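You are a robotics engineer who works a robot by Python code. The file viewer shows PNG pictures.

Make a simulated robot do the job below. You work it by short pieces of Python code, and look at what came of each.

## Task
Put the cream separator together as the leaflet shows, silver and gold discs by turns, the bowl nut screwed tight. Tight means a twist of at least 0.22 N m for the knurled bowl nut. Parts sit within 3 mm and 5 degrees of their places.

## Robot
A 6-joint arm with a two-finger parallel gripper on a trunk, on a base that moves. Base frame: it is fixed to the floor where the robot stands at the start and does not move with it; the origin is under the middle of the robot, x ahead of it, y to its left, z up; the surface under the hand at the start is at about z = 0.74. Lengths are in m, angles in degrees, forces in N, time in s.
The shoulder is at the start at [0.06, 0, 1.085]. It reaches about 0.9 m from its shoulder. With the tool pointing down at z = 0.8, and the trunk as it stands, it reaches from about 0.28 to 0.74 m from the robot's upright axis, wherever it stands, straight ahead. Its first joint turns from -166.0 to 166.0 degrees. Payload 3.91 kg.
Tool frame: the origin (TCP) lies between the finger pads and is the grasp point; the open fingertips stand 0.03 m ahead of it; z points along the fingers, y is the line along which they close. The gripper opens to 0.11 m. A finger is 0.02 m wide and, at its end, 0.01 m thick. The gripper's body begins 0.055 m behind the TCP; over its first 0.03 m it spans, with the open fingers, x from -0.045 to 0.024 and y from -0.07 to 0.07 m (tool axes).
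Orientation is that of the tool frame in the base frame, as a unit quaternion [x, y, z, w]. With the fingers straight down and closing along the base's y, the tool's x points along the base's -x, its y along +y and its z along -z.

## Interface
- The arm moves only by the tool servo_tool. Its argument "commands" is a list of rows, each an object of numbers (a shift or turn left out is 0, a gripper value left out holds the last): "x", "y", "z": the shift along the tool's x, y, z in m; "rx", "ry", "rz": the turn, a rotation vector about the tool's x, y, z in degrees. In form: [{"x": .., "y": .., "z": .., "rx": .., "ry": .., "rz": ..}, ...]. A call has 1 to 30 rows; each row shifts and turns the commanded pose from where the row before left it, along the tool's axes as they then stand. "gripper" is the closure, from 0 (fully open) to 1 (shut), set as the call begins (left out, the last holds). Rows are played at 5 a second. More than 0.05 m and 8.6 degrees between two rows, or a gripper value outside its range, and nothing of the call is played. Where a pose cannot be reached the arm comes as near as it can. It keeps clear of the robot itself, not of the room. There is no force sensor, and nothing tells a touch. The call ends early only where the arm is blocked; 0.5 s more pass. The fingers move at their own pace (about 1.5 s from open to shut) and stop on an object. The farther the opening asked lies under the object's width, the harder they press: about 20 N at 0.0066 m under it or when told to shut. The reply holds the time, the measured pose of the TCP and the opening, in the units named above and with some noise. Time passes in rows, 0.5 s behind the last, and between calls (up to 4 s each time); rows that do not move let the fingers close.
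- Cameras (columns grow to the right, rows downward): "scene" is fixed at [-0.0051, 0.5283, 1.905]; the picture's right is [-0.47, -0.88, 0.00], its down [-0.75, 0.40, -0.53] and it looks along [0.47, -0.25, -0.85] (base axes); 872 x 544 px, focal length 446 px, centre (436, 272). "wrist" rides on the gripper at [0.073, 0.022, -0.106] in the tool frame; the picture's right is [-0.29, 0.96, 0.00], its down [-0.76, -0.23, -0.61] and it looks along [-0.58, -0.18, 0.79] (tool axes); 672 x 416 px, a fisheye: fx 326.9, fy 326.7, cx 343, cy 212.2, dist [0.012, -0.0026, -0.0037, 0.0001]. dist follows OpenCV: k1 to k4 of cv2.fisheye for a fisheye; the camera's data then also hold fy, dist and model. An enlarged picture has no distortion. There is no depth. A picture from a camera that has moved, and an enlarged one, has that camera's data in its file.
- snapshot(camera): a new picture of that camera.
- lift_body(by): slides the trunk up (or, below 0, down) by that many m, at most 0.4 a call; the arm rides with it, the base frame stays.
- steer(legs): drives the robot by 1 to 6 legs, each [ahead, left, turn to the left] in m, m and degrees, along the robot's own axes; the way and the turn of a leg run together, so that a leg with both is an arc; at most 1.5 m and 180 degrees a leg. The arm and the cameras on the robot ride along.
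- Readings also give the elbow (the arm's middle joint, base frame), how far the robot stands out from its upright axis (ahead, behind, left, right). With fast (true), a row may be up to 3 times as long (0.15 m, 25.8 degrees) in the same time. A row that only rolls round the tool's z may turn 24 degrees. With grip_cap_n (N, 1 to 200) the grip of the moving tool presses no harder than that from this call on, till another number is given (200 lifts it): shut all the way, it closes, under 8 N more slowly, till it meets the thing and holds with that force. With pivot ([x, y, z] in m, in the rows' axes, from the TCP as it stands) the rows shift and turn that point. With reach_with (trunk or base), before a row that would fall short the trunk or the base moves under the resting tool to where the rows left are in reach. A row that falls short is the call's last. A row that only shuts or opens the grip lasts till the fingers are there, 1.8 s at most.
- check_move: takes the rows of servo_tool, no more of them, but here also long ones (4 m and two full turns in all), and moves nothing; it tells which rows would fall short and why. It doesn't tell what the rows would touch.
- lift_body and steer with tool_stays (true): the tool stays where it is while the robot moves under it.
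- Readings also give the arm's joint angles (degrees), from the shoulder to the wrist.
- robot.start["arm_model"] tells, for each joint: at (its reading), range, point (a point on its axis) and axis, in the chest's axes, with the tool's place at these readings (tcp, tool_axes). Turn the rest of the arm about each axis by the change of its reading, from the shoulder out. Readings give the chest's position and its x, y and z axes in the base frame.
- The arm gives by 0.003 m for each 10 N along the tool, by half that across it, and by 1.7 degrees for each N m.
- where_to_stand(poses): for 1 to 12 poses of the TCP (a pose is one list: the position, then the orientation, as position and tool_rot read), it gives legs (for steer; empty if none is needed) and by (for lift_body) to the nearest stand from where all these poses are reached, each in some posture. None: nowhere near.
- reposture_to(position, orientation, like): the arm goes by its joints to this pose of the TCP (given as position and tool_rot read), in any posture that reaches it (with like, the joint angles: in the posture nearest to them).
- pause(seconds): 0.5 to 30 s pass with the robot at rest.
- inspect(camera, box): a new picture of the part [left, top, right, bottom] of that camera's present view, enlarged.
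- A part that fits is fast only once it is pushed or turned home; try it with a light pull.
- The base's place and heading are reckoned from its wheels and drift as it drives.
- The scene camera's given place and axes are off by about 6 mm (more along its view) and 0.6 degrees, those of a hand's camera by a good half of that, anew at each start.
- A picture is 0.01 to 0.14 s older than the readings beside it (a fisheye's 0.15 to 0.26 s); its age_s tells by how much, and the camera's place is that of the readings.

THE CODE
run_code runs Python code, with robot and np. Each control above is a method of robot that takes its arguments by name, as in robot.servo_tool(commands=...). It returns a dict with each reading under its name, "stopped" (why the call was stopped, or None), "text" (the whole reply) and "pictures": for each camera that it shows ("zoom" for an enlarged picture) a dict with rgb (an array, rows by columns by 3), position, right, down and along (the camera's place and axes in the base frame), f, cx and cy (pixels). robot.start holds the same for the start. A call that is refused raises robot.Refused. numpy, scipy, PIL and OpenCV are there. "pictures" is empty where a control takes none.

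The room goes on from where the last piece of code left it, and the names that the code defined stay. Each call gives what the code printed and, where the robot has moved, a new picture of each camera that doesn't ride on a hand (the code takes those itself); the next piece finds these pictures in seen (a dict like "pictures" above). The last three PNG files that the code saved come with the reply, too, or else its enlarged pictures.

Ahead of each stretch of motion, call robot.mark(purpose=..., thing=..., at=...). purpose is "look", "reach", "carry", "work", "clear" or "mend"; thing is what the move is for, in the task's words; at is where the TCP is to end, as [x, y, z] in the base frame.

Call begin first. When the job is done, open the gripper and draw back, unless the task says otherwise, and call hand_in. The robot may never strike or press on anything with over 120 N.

Request:
begin()

```text
The code runs in /workdir/runs/start0.
t: 0.0
position: [0.3662, 0.0982, 1.1781]
tool_rot: [0.0, 1.0, 0.0, 0.0]
gripper_width: 0.1098
joint angles: [-17.6, 3.3, 0.0, 93.0, 0.0, 83.7, 17.6]
elbow: [0.0477, -0.0038, 1.4492]
trunk travel left (down, up): [-0.525, 0.065]
robot x, y, heading: [0.0049, 0.0008, 0.2]
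stands out: [0.415, 0.296, 0.296, 0.296]
chest position: [0.0002, 0.0002, 1.0842]
chest axes: [[1.0, 0.0, -0.0002], [0.0, 1.0, -0.0006], [0.0002, 0.0006, 1.0]]
at 0 s; pictures: scene
```

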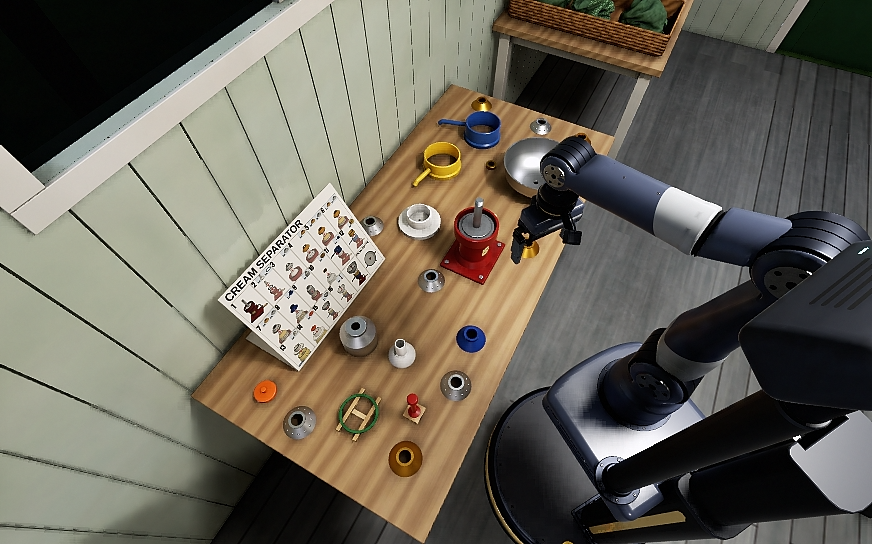

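```python
from PIL import Image
import json
print({k:v for k,v in robot.start.items() if k not in('pictures',)})
r=robot.inspect(camera='scene',box=[210,175,395,380])
print(r['text'])
z=r['pictures']['zoom']; print(z['rgb'].shape,{k:v for k,v in z.items() if k!='rgb'})
Image.fromarray(z['rgb']).save('leaf.png')
r=robot.snapshot(camera='wrist')
z=r['pictures']['wrist']; print(z['rgb'].shape,{k:v for k,v in z.items() if k!='rgb'})
Image.fromarray(z['rgb']).save('w.png')
```

```text
{'stopped': None, 'text': 't: 0.0\nposition: [0.3662, 0.0982, 1.1781]\ntool_rot: [0.0, 1.0, 0.0, 0.0]\ngripper_width: 0.1098\njoint angles: [-17.6, 3.3, 0.0, 93.0, 0.0, 83.7, 17.6]\nelbow: [0.0477, -0.0038, 1.4492]\ntrunk travel left (down, up): [-0.525, 0.065]\nrobot x, y, heading: [0.0049, 0.0008, 0.2]\nstands out: [0.415, 0.296, 0.296, 0.296]\nchest position: [0.0002, 0.0002, 1.0842]\nchest axes: [[1.0, 0.0, -0.0002], [0.0, 1.0, -0.0006], [0.0002, 0.0006, 1.0]]', 't': 0.0, 'position': [0.3662, 0.0982, 1.1781], 'tool_rot': [0.0, 1.0, 0.0, 0.0], 'gripper_width': 0.1098, 'joint angles': [-17.6, 3.3, 0.0, 93.0, 0.0, 83.7, 17.6], 'elbow': [0.0477, -0.0038, 1.4492], 'trunk travel left (down, up)': [-0.525, 0.065], 'robot x, y, heading': [0.0049, 0.0008, 0.2], 'stands out': [0.415, 0.296, 0.296, 0.296], 'chest position': [0.0002, 0.0002, 1.0842], 'chest axes': [[1.0, 0.0, -0.0002], [0.0, 1.0, -0.0006], [0.0002, 0.0006, 1.0]], 'arm_model': {'at': [-17.59, 3.31, 0.0, 92.97, 0.0, 83.73, 17.59], 'range': [[-164.0, 164.0], [-84.0, 118.0], [0.0, 0.0], [2.0, 152.0], [-164.0, 164.0], [-115.0, 115.0], [-172.0, 172.0]], 'point': [[0.0598, -0.0006, -0.1655], [0.0598, -0.0006, 0.0002], [0.0658, 0.0012, 0.1092], [0.0512, -0.0036, 0.3653], [0.15, 0.0278, 0.3238], [0.3665, 0.0964, 0.2989], [0.3665, 0.0965, 0.2289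]], 'axis': [[0.0002, 0.0006, -1.0], [-0.3023, 0.9532, 0.0005], [0.0, 0.0, 0.0], [-0.3023, 0.9532, 0.0005], [0.9475, 0.3005, -0.1089], [-0.3023, 0.9532, 0.0005], [0.0001, 0.0005, -1.0]], 'slides': [False, False, False, False, False, False, False], 'tcp': [0.3665, 0.0965, 0.0939], 'tool_axes': [[-1.0, 0.0, -0.0001], [0.0, 1.0, 0.0005], [0.0001, 0.0005, -1.0]]}}
2.65 times; it has an f, cx and cy of its own
(544, 872, 3) {'position': array([-0.0051,  0.5283,  1.905 ]), 'right': array([-0.4669, -0.8843,  0.    ]), 'down': array([-0.7488,  0.3954, -0.5319]), 'along': array([ 0.4703, -0.2483, -0.8468]), 'f': 1183.0, 'cx': 790.3, 'cy': 257.4, 'age_s': 0.022}
(416, 672, 3) {'position': array([0.295 , 0.1195, 1.2847]), 'right': array([ 0.2904,  0.9569, -0.0011]), 'down': array([ 0.7603, -0.23  ,  0.6074]), 'along': array([ 0.581 , -0.1772, -0.7944]), 'f': 326.9, 'cx': 343.0, 'cy': 212.2, 'fy': 326.7, 'dist': array([ 0.012 , -0.0026, -0.0037,  0.0001]), 'model': 'fisheye', 'age_s': 0.212}
at 0 s; pictures: leaf.png, w.png
```

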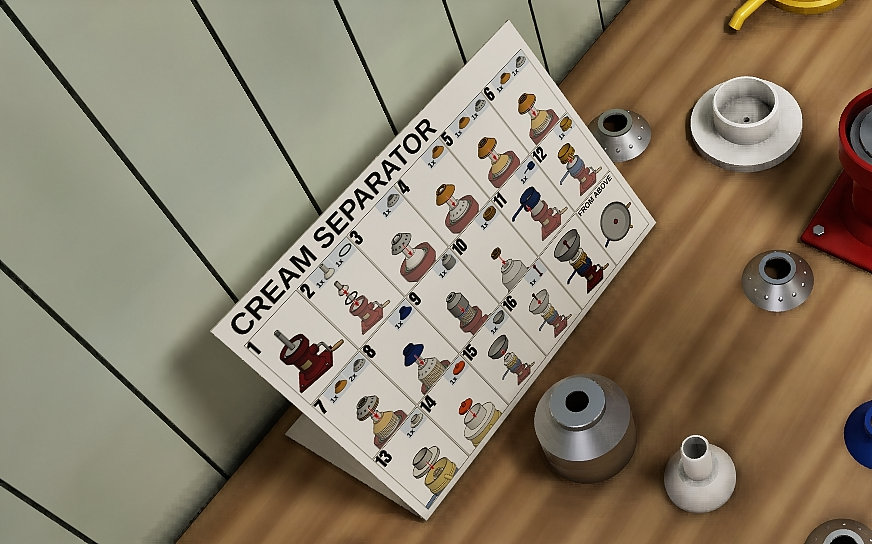

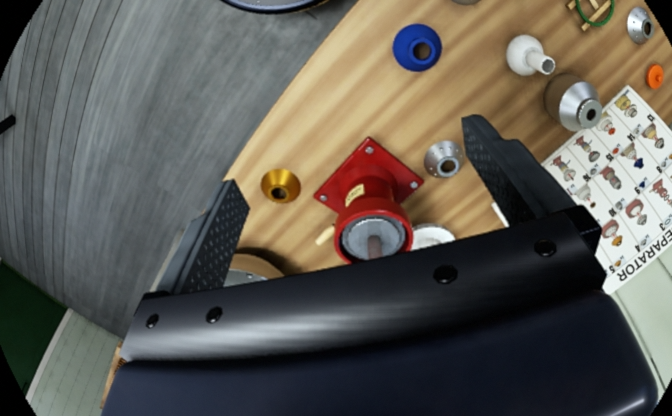

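```python
import cv2
from scipy.spatial.transform import Rotation as Rot
def ray(c,u,v):
    if c.get('model')=='fisheye':
        K=np.array([[c['f'],0,c['cx']],[0,c['fy'],c['cy']],[0,0,1]])
        p=cv2.fisheye.undistortPoints(np.array([[[u,v]]],float),K,np.array(c['dist'],float))[0,0]
        x,y=p
    else:
        x=(u-c['cx'])/c['f']; y=(v-c['cy'])/c['f']
    d=np.array(c['right'])*x+np.array(c['down'])*y+np.array(c['along'])
    return d/np.linalg.norm(d)
def onz(c,u,v,z):
    d=ray(c,u,v); p=np.array(c['position']); return p+d*(z-p[2])/d[2]
def proj(c,P):
    P=np.asarray(P,float); d=P-np.array(c['position'])
    X=np.stack([d@np.array(c['right']),d@np.array(c['down']),d@np.array(c['along'])],-1)
    if c.get('model')=='fisheye':
        rr=np.hypot(X[...,0],X[...,1])+1e-12; th=np.arctan2(rr,X[...,2]); k=c['dist']
        td=th*(1+k[0]*th**2+k[1]*th**4+k[2]*th**6+k[3]*th**8)
        return np.stack([c['f']*td*X[...,0]/rr+c['cx'],c['fy']*td*X[...,1]/rr+c['cy']],-1)
    return np.stack([c['f']*X[...,0]/X[...,2]+c['cx'],c['f']*X[...,1]/X[...,2]+c['cy']],-1)
def zoom(cam,box):
    return robot.inspect(camera=cam,box=[int(b) for b in box])['pictures']['zoom']
def save(c,n):
    Image.fromarray(c['rgb'] if isinstance(c,dict) else c).save(n)
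S0=robot.start['pictures']['scene']
def zc(u,v,w=145):
    h=w*544/872
    return zoom('scene',[u-w/2,v-h/2,u+w/2,v+h/2])
# mosaic of leaflet at 6x
def mosaic(box,s=6,n=2):
    l,t,r_,b=box
    W=int((r_-l)*s);H=int((b-t)*s)
    acc=np.zeros((H,W,3));wt=np.zeros((H,W,1))
    uu,vv=np.meshgrid(l+np.arange(W)/s,t+np.arange(H)/s)
    x=(uu-S0['cx'])/S0['f'];y=(vv-S0['cy'])/S0['f']
    for u in np.linspace(l+72,r_-72,max(1,int(np.ceil((r_-l)/125)))):
        for v in np.linspace(t+45,b-45,max(1,int(np.ceil((b-t)/75)))):
          for _ in range(n):
            z=zc(u,v)
            mx=(x*z['f']+z['cx']).astype('f4');my=(y*z['f']+z['cy']).astype('f4')
            m=((mx>1)&(mx<870)&(my>1)&(my<542))[...,None]
            acc+=cv2.remap(z['rgb'],mx,my,cv2.INTER_CUBIC)*m;wt+=m
    return (acc/np.maximum(wt,1)).clip(0,255).astype('u1')
M=mosaic([210,175,395,380])
save(M,'m.png')
src=np.float32([[218.3,299.8],[331.5,182.5],[385.5,259.5],[299.2,371.2]]); src=(src-[210,175])*6
H=cv2.getPerspectiveTransform(src.astype('f4'),np.float32([[0,0],[1800,0],[1800,1250],[0,1250]]))
L=cv2.warpPerspective(M,H,(1800,1250),flags=cv2.INTER_CUBIC)
save(L,'L.png')
```

```text
at 0 s; pictures: m.png, L.png
```

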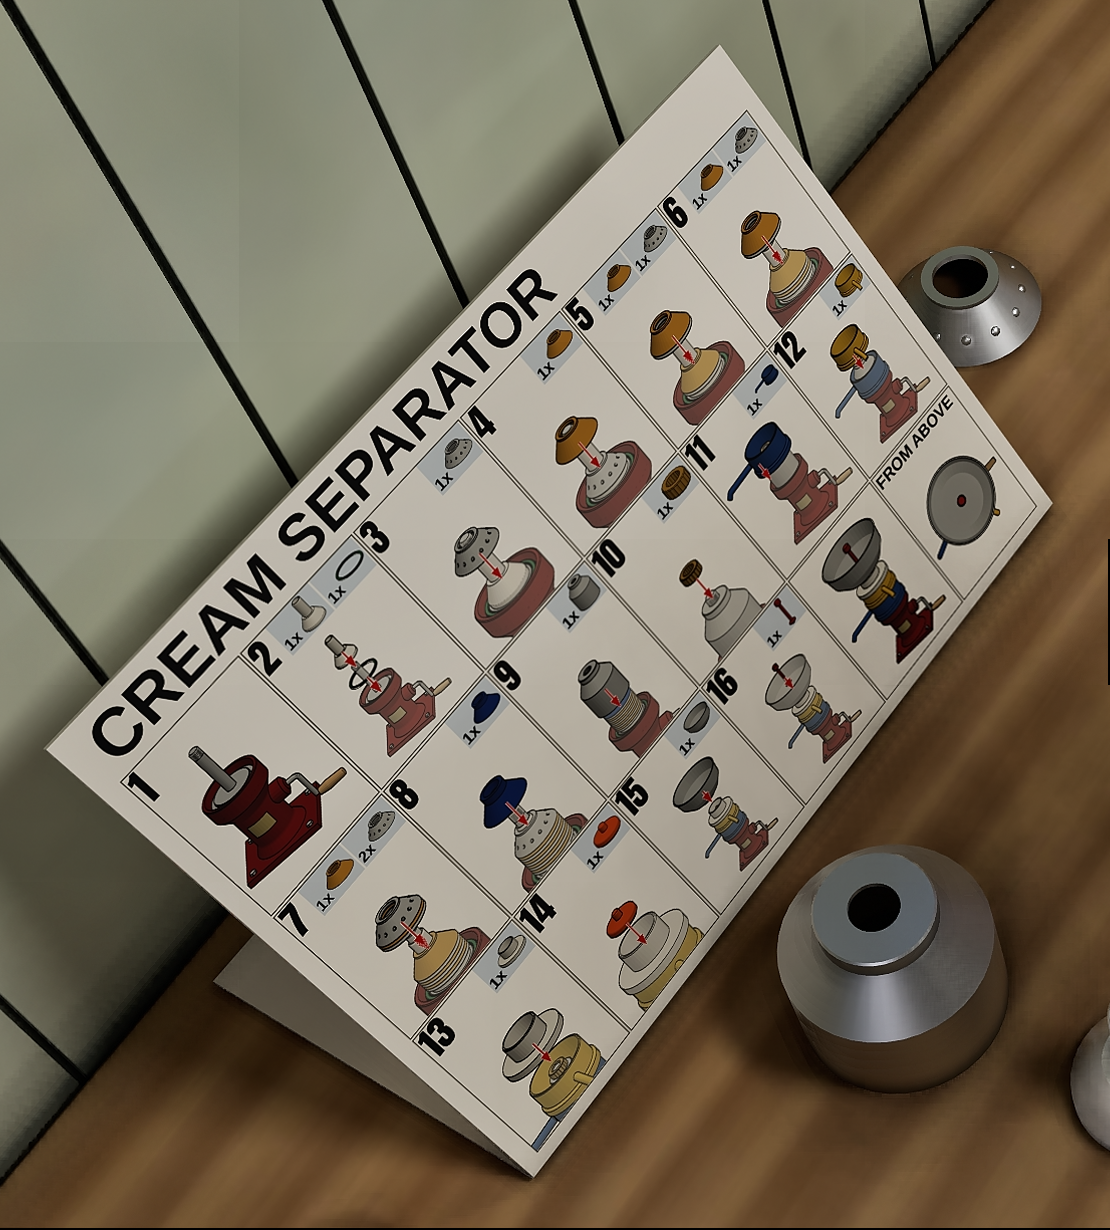

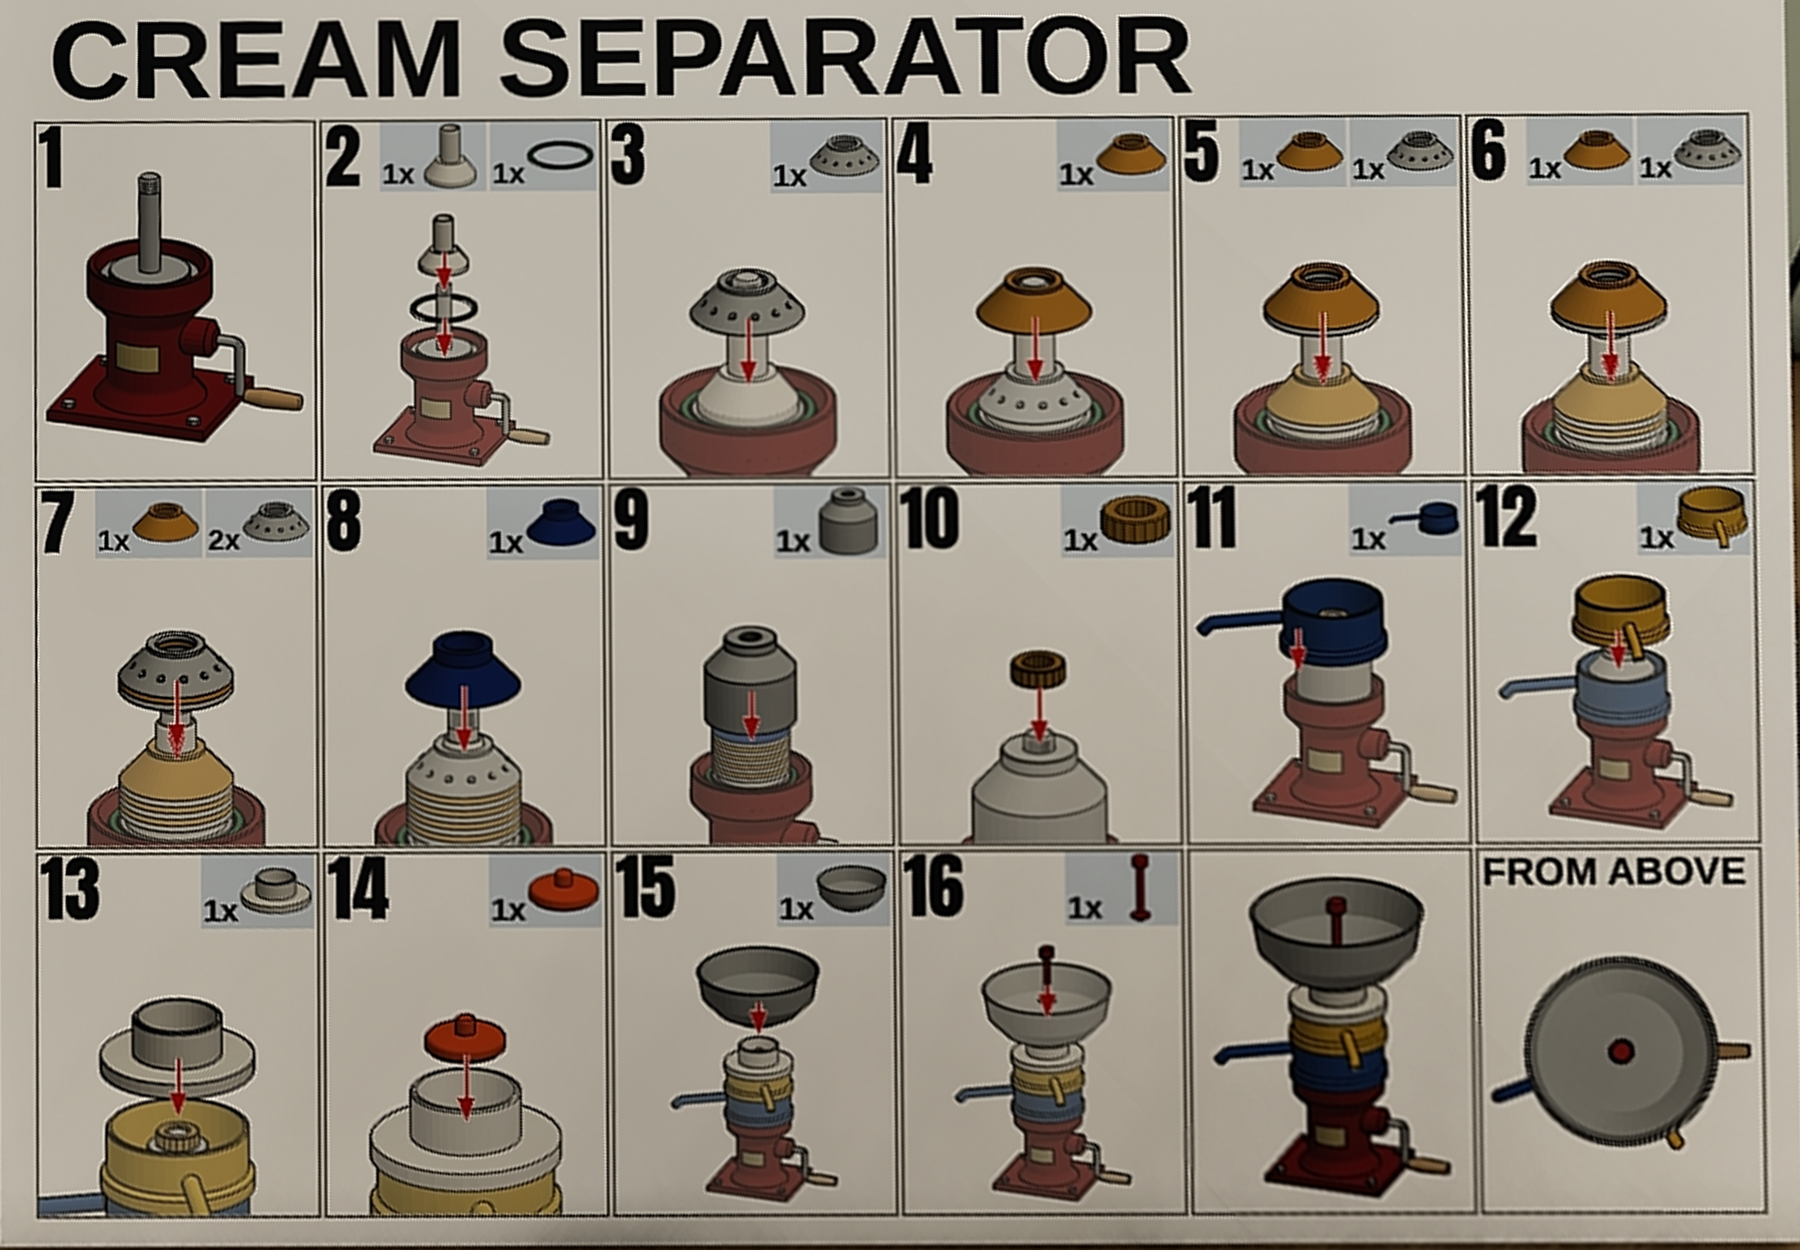

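```python
M1=mosaic([240,300,500,490],n=1); save(M1,'m1.png')
M2=mosaic([350,180,560,310],n=1); save(M2,'m2.png')
M3=mosaic([400,80,620,210],n=1); save(M3,'m3.png')
```

```text
at 0 s; pictures: m1.png, m2.png, m3.png
```

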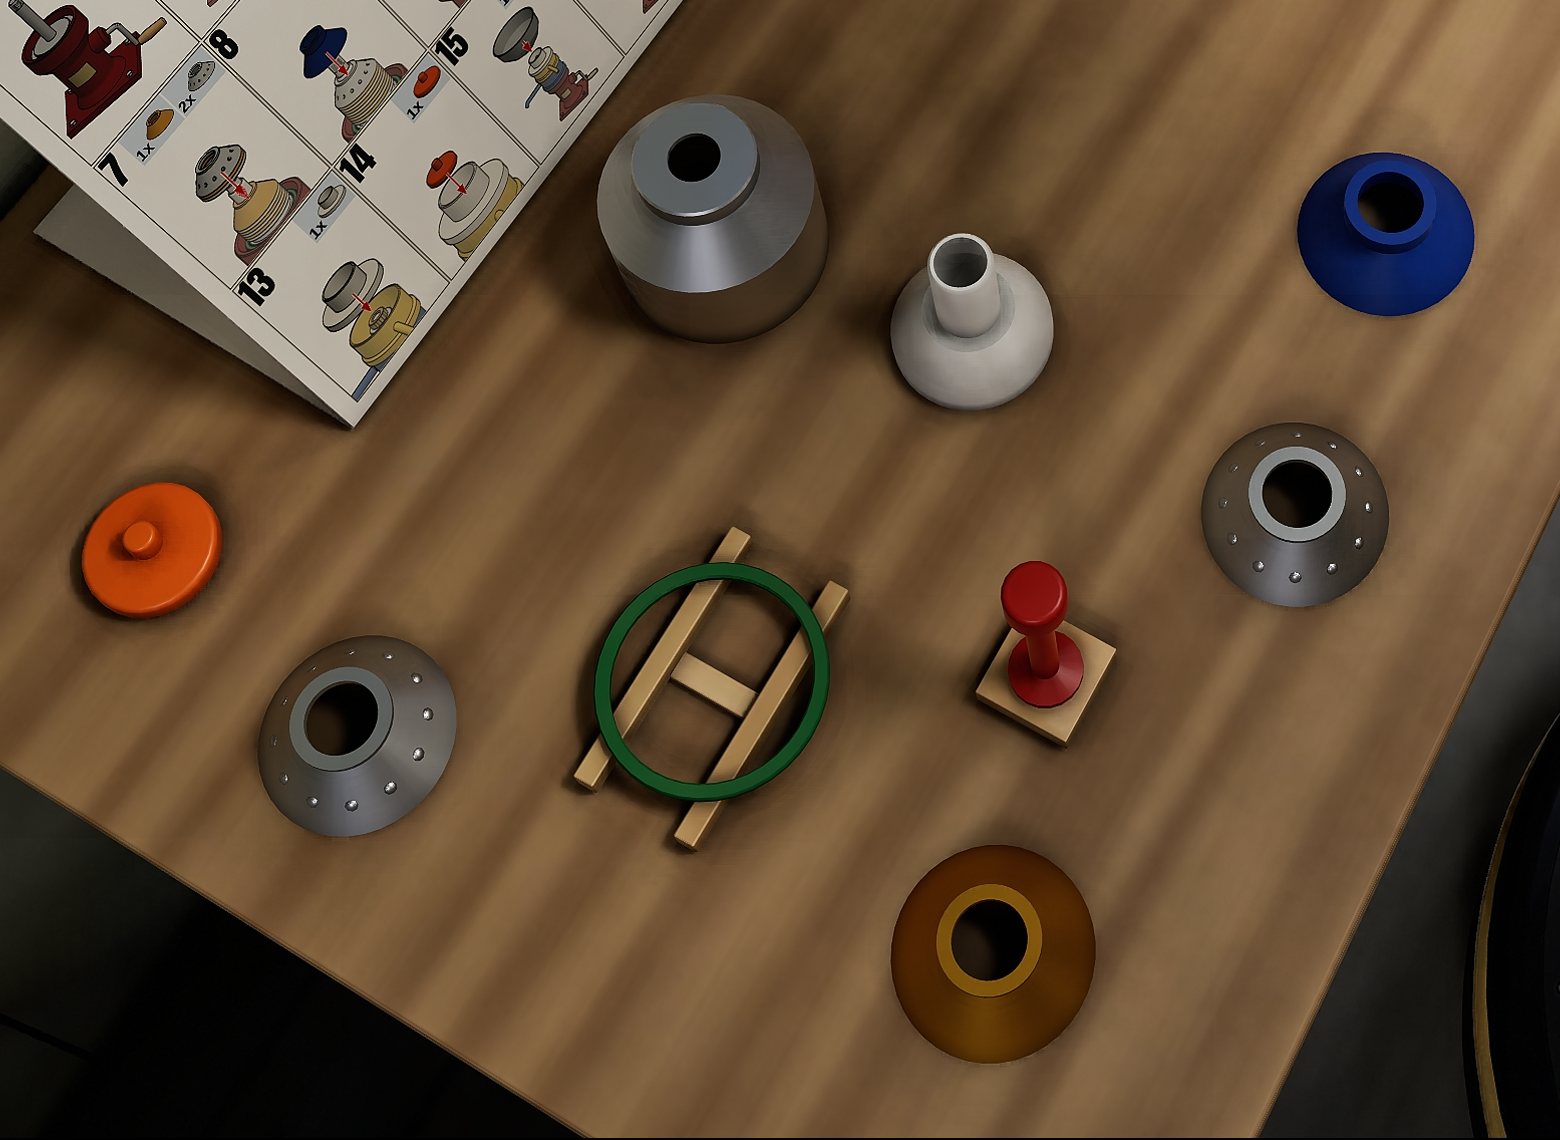

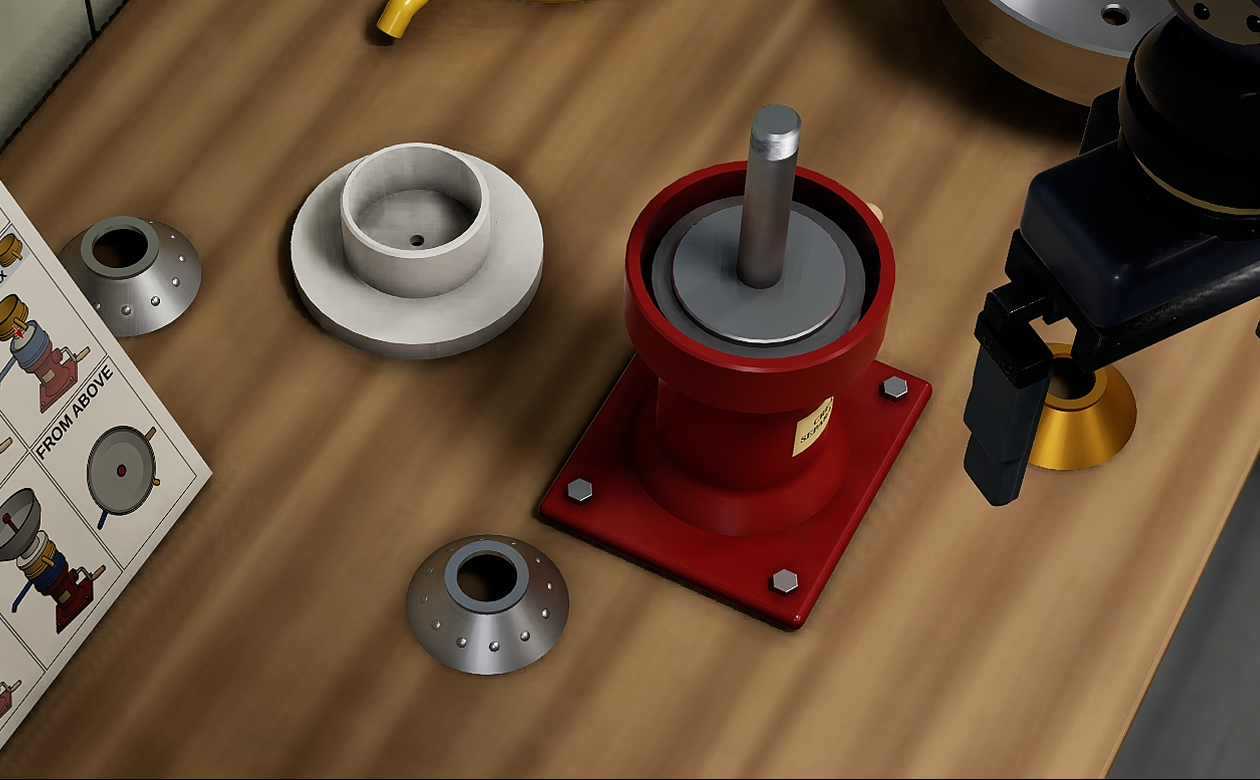

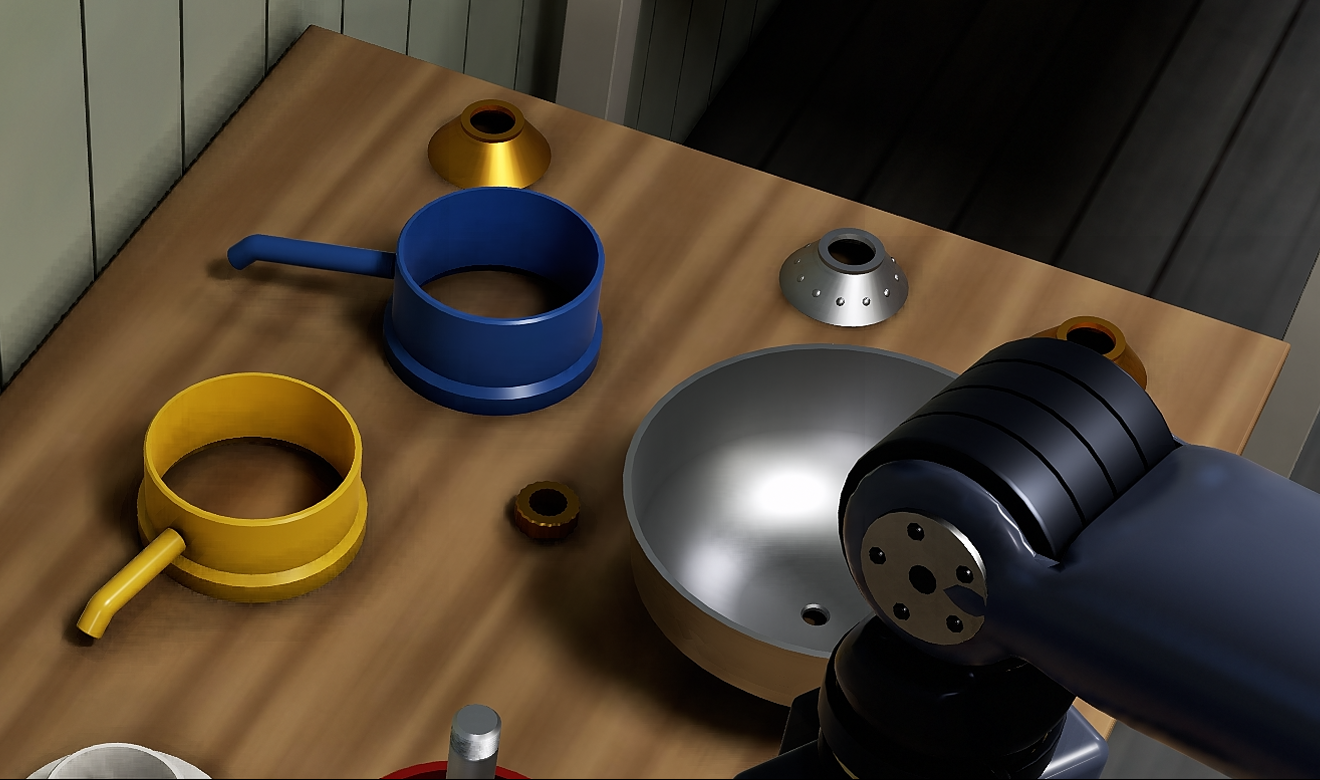

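```python
from scipy.optimize import least_squares
from scipy import ndimage as ndi
def mcam(M,box,s=6):
    c=dict(S0); c['rgb']=M; c['f']=S0['f']*s; c['cx']=(S0['cx']-box[0])*s; c['cy']=(S0['cy']-box[1])*s; return c
C1=mcam(M1,[240,300]);C2=mcam(M2,[350,180]);C3=mcam(M3,[400,80])
def cfit(c,pts,z):
    P=np.array([onz(c,u,v,z)[:2] for u,v in pts])
    A=np.c_[2*P,np.ones(len(P))];s=np.linalg.lstsq(A,(P**2).sum(1),rcond=None)[0]
    return np.array([s[0],s[1],z,np.sqrt(s[2]+s[0]**2+s[1]**2)])
def coax(c,pts,xy):
    f=lambda z:cfit(c,pts,z[0])[:2]-xy
    z=least_squares(f,[0.8]).x[0]; return cfit(c,pts,z)
np.set_printoptions(precision=4,suppress=True,linewidth=160)
ZT=0.74
def part(name,c,base,*tops):
    b=cfit(c,base,ZT); print(name,b,*[coax(c,t,b[:2]) for t in tops]); return b
part('gold1',C1,[(891,955),(1095,952),(995,845),(990,1063)],[(937,940),(1042,938),(990,884),(988,996)],[(951,940),(1028,938),(990,899),(988,981)])
part('silverA',C1,[(1201,514),(1389,514),(1293,422),(1297,607)],[(1249,494),(1346,494),(1296,446),(1298,542)])
part('silverB',C1,[(258,750),(456,720),(372,635),(340,837)],[(289,725),(393,712),(347,667),(335,771)])
part('blue',C1,[(1298,230),(1474,238),(1382,152),(1390,317)],[(1345,202),(1437,207),(1390,162),(1392,246)],[(1357,202),(1424,206),(1390,171),(1392,234)])
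part('distr',C1,[(891,335),(1053,330),(975,410),(920,390)],[(928,263),(993,262),(960,233),(961,293)])
part('hood',C1,[(828,240),(720,344),(650,315),(800,305)],[(632,163),(757,155),(697,103),(692,216)],[(668,158),(720,157),(695,133),(693,182)],[(597,205),(815,190),(700,293),(715,95)])
part('float',C1,[(82,565),(222,540),(140,618),(165,483)],[(123,541),(156,536),(141,521),(138,556)])
print('ring',cfit(C1,[(594,690),(830,670),(722,562),(700,802)],0.76),cfit(C1,[(610,688),(814,670),(720,579),(702,784)],0.76))
print('plug',cfit(C1,[(1008,670),(1084,668),(1045,708)],0.755))
print('rails',[onz(C1,*p,0.755) for p in [(738,532),(585,778),(838,586),(686,838)]])
part('silverC',C2,[(406,603),(569,603),(487,675),(440,660)],[(445,576),(529,576),(487,539),(487,613)])
part('silverD',C2,[(202,272),(125,337),(180,316)],[(81,247),(159,245),(122,216),(118,279)])
part('gold2',C2,[(1137,412),(1073,470),(1120,452)])
part('cover',C2,[(420,360),(330,328),(520,318)],[(341,202),(489,198),(417,142),(414,259)],[(291,250),(543,245),(420,344),(330,311)])
part('gold3',C3,[(428,152),(551,155),(525,184),(450,182)],[(461,120),(523,120),(492,99),(492,140)])
part('silverE',C3,[(779,280),(909,286),(848,327),(800,313)],[(818,249),(884,251),(850,228),(852,272)])
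print('gold4',cfit(C3,[(1056,335),(1122,342),(1087,316)],0.767))
part('bluesp',C3,[(384,348),(602,345),(490,415),(425,399)],[(396,255),(605,255),(500,186),(500,324)])
part('yellsp',C3,[(138,520),(367,520),(250,603),(330,580)],[(144,450),(362,448),(252,372),(252,526)])
part('nut',C3,[(516,520),(580,520),(547,545)],[(516,503),(580,503),(547,481),(547,526)])
print('tank',[cfit(C3,[(623,485),(830,344),(700,375),(680,600),(830,658)],z) for z in(0.8,0.82,0.84)])
print('bolts',[onz(C2,*p,0.755) for p in [(580,489),(785,580),(895,387)]])
b=[onz(C2,*p,0.755) for p in [(580,489),(895,387)]]; cx=((b[0]+b[1])/2)[:2];print(cx)
print(coax(C2,[(626,262),(895,268),(760,160),(760,371)],cx),coax(C2,[(673,272),(846,275),(760,342)],cx),coax(C2,[(752,122),(801,123),(777,104),(776,142)],cx))
print('leaflet',onz(C1,354,428,ZT),onz(C2,212,473,ZT),onz(C1,34,232,ZT))
print('table',[onz(S0,*p,ZT) for p in [(192,396),(424,541),(452,84),(615,137)]])
W0=robot.snapshot(camera='wrist')['pictures']['wrist']
Z=zoom('wrist',[250,110,480,270]);save(Z,'z.png');print({k:v for k,v in Z.items() if k!='rgb'})
```

```text
gold1 [0.2005 0.504  0.74   0.0415] [0.2005 0.5038 0.7674 0.0209] [0.2005 0.5039 0.7669 0.0153]
silverA [0.3021 0.3065 0.74   0.0417] [0.302  0.3064 0.7665 0.0212]
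silverB [0.4044 0.7051 0.74   0.0416] [0.4044 0.705  0.7662 0.0213]
blue [0.399  0.2034 0.74   0.0416] [0.3989 0.2033 0.7734 0.021 ] [0.3991 0.2035 0.7748 0.0156]
distr [0.4456 0.3962 0.74   0.0371] [0.4456 0.3964 0.8198 0.0141]
hood [0.5368 0.4802 0.74   0.0469] [0.5368 0.4805 0.8375 0.0272] [0.5368 0.4805 0.839  0.0116] [0.5368 0.4805 0.8029 0.0485]
float [0.5225 0.7594 0.74   0.0301] [0.5224 0.7596 0.7565 0.0074]
ring [0.3491 0.5624 0.76   0.0497] [0.349  0.5625 0.76   0.0427]
plug [0.2884 0.4357 0.755  0.0161]
rails [array([0.404 , 0.5283, 0.755 ]), array([0.3379, 0.6249, 0.755 ]), array([0.3621, 0.4993, 0.755 ]), array([0.2961, 0.5969, 0.755 ])]
silverC [0.6214 0.2138 0.74   0.0414] [0.6214 0.2139 0.7668 0.0214]
silverD [0.9003 0.2926 0.74   0.0416] [0.9004 0.2929 0.7655 0.0214]
gold2 [ 0.5873 -0.1122  0.74    0.0405]
cover [0.8329 0.1448 0.74   0.0663] [0.8336 0.1465 0.7944 0.0399] [0.8334 0.1459 0.759  0.0684]
gold3 [ 1.2591 -0.3466  0.74    0.0413] [ 1.2591 -0.3466  0.7648  0.0209]
silverE [ 1.0387 -0.4815  0.74    0.0418] [ 1.0391 -0.481   0.7663  0.021 ]
gold4 [ 0.9017 -0.5637  0.767   0.0202]
bluesp [ 1.0996 -0.2532  0.74    0.0697] [ 1.0999 -0.2528  0.8066  0.0639]
yellsp [ 1.0316 -0.0438  0.74    0.0691] [ 1.0317 -0.0437  0.7967  0.0639]
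nut [ 0.9456 -0.2004  0.74    0.0194] [ 0.9465 -0.1991  0.7548  0.019 ]
tank [array([ 0.8336, -0.324 ,  0.8   ,  0.1275]), array([ 0.8184, -0.3086,  0.82  ,  0.1252]), array([ 0.8032, -0.2932,  0.84  ,  0.1229])]
bolts [array([0.6521, 0.144 , 0.755 ]), array([0.5555, 0.0789, 0.755 ]), array([ 0.6311, -0.034 ,  0.755 ])]
[0.6416 0.055 ]
[0.6418 0.0553 0.9011 0.0637] [0.6418 0.0552 0.8936 0.0413] [0.6421 0.0558 1.0006 0.011 ]
leaflet [0.5343 0.6629 0.74  ] [0.7595 0.3048 0.74  ] [0.6962 0.7652 0.74  ]
table [array([0.6011, 0.9331, 0.74  ]), array([0.0259, 0.5424, 0.74  ]), array([ 1.4347, -0.3079,  0.74  ]), array([ 0.8606, -0.7002,  0.74  ])]
{'position': array([0.295 , 0.1195, 1.2847]), 'right': array([ 0.2904,  0.9569, -0.0011]), 'down': array([ 0.7603, -0.23  ,  0.6074]), 'along': array([ 0.581 , -0.1772, -0.7944]), 'f': 881.6, 'cx': 266.1, 'cy': 403.6, 'age_s': 0.212}
at 0 s; pictures: z.png
```

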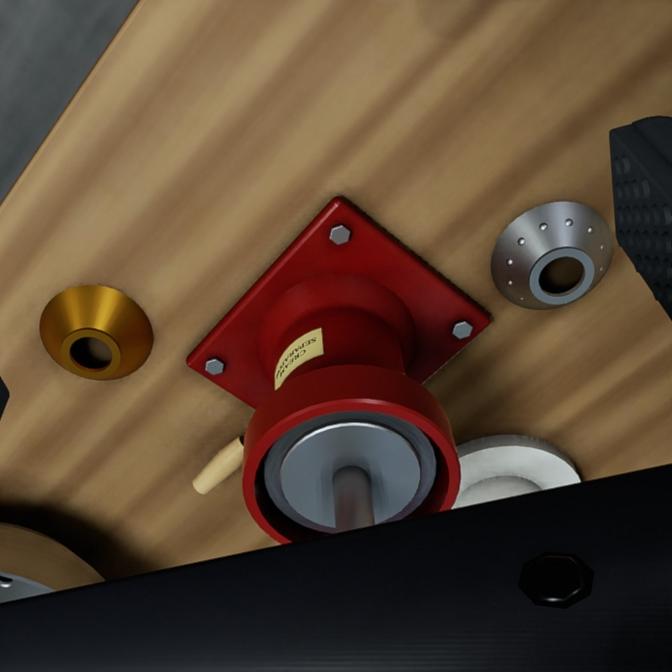

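```python
save(zoom('scene',[440,260,872,544]),'a.png')
a=mosaic([495,170,640,270],n=2)
save(cv2.convertScaleAbs(a,alpha=2.2),'b.png')
z=zoom('wrist',[252,158,312,218]);z2=zoom('wrist',[414,128,474,188])
save(np.hstack([z['rgb'],z2['rgb']]),'c.png');print(z['f'],z['rgb'].shape)
```

```text
2506.8 (672, 672, 3)
at 0 s; pictures: a.png, b.png, c.png
```

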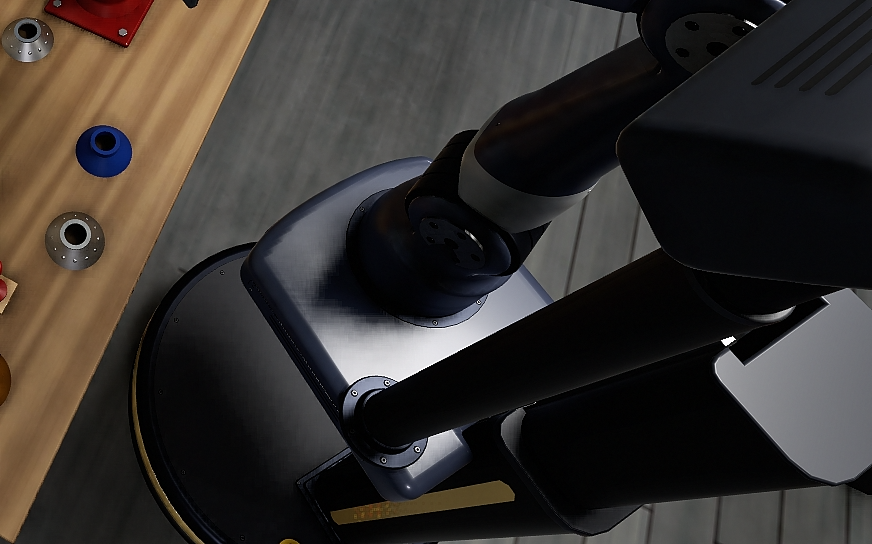

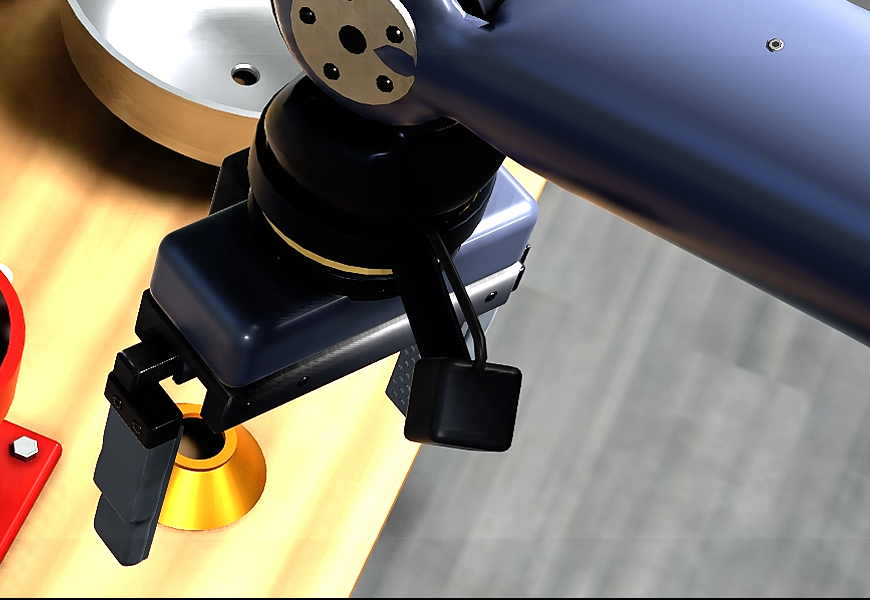

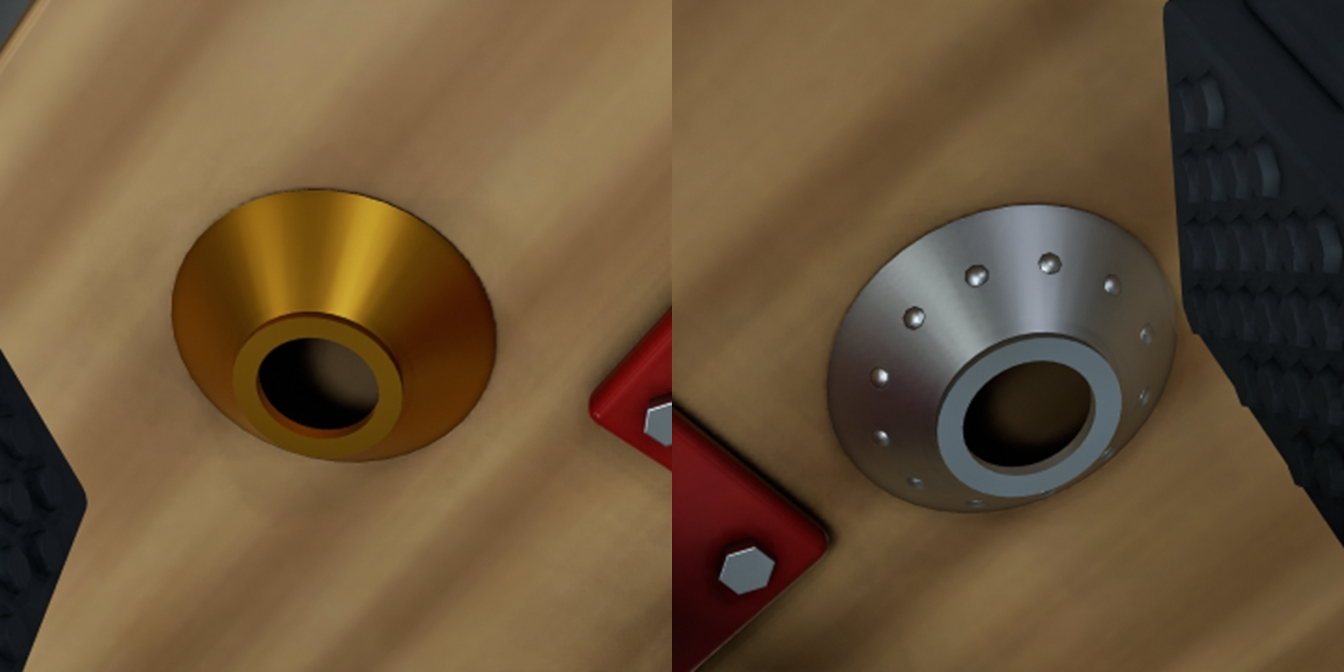

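```python
rs=[robot.snapshot(camera='wrist') for _ in range(8)]
print(rs[0].keys()); print(rs[0]['text'])
for r in rs:
    w=r['pictures']['wrist']; print(w['position'],w['along'],w['right'],r.get('position'),r.get('tool_rot'))
a=zoom('wrist',[140,165,280,305]);b=zoom('wrist',[440,100,580,240])
FZ0=(a,b)
save(cv2.convertScaleAbs(np.hstack([a['rgb'],b['rgb']]),alpha=2.5),'c.png')
for q in (a,b): print({k:v for k,v in q.items() if k!='rgb'})
```

```text
dict_keys(['stopped', 'text', 'taken', 'pictures'])
taken
[0.295  0.1195 1.2847] [ 0.581  -0.1772 -0.7944] [ 0.2904  0.9569 -0.0011] None None
[0.295  0.1195 1.2847] [ 0.581  -0.1772 -0.7944] [ 0.2904  0.9569 -0.0011] None None
[0.295  0.1195 1.2847] [ 0.581  -0.1772 -0.7944] [ 0.2904  0.9569 -0.0011] None None
[0.295  0.1195 1.2847] [ 0.581  -0.1772 -0.7944] [ 0.2904  0.9569 -0.0011] None None
[0.295  0.1195 1.2847] [ 0.581  -0.1772 -0.7944] [ 0.2904  0.9569 -0.0011] None None
[0.295  0.1195 1.2847] [ 0.581  -0.1772 -0.7944] [ 0.2904  0.9569 -0.0011] None None
[0.295  0.1195 1.2847] [ 0.581  -0.1772 -0.7944] [ 0.2904  0.9569 -0.0011] None None
[0.295  0.1195 1.2847] [ 0.581  -0.1772 -0.7944] [ 0.2904  0.9569 -0.0011] None None
{'position': array([0.295 , 0.1195, 1.2847]), 'right': array([ 0.2904,  0.9569, -0.0011]), 'down': array([ 0.7603, -0.23  ,  0.6074]), 'along': array([ 0.581 , -0.1772, -0.7944]), 'f': 1245.2, 'cx': 915.0, 'cy': 230.7, 'age_s': 0.212}
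{'position': array([0.295 , 0.1195, 1.2847]), 'right': array([ 0.2904,  0.9569, -0.0011]), 'down': array([ 0.7603, -0.23  ,  0.6074]), 'along': array([ 0.581 , -0.1772, -0.7944]), 'f': 1083.7, 'cx': -331.8, 'cy': 517.4, 'age_s': 0.212}
at 0 s; pictures: c.png
```

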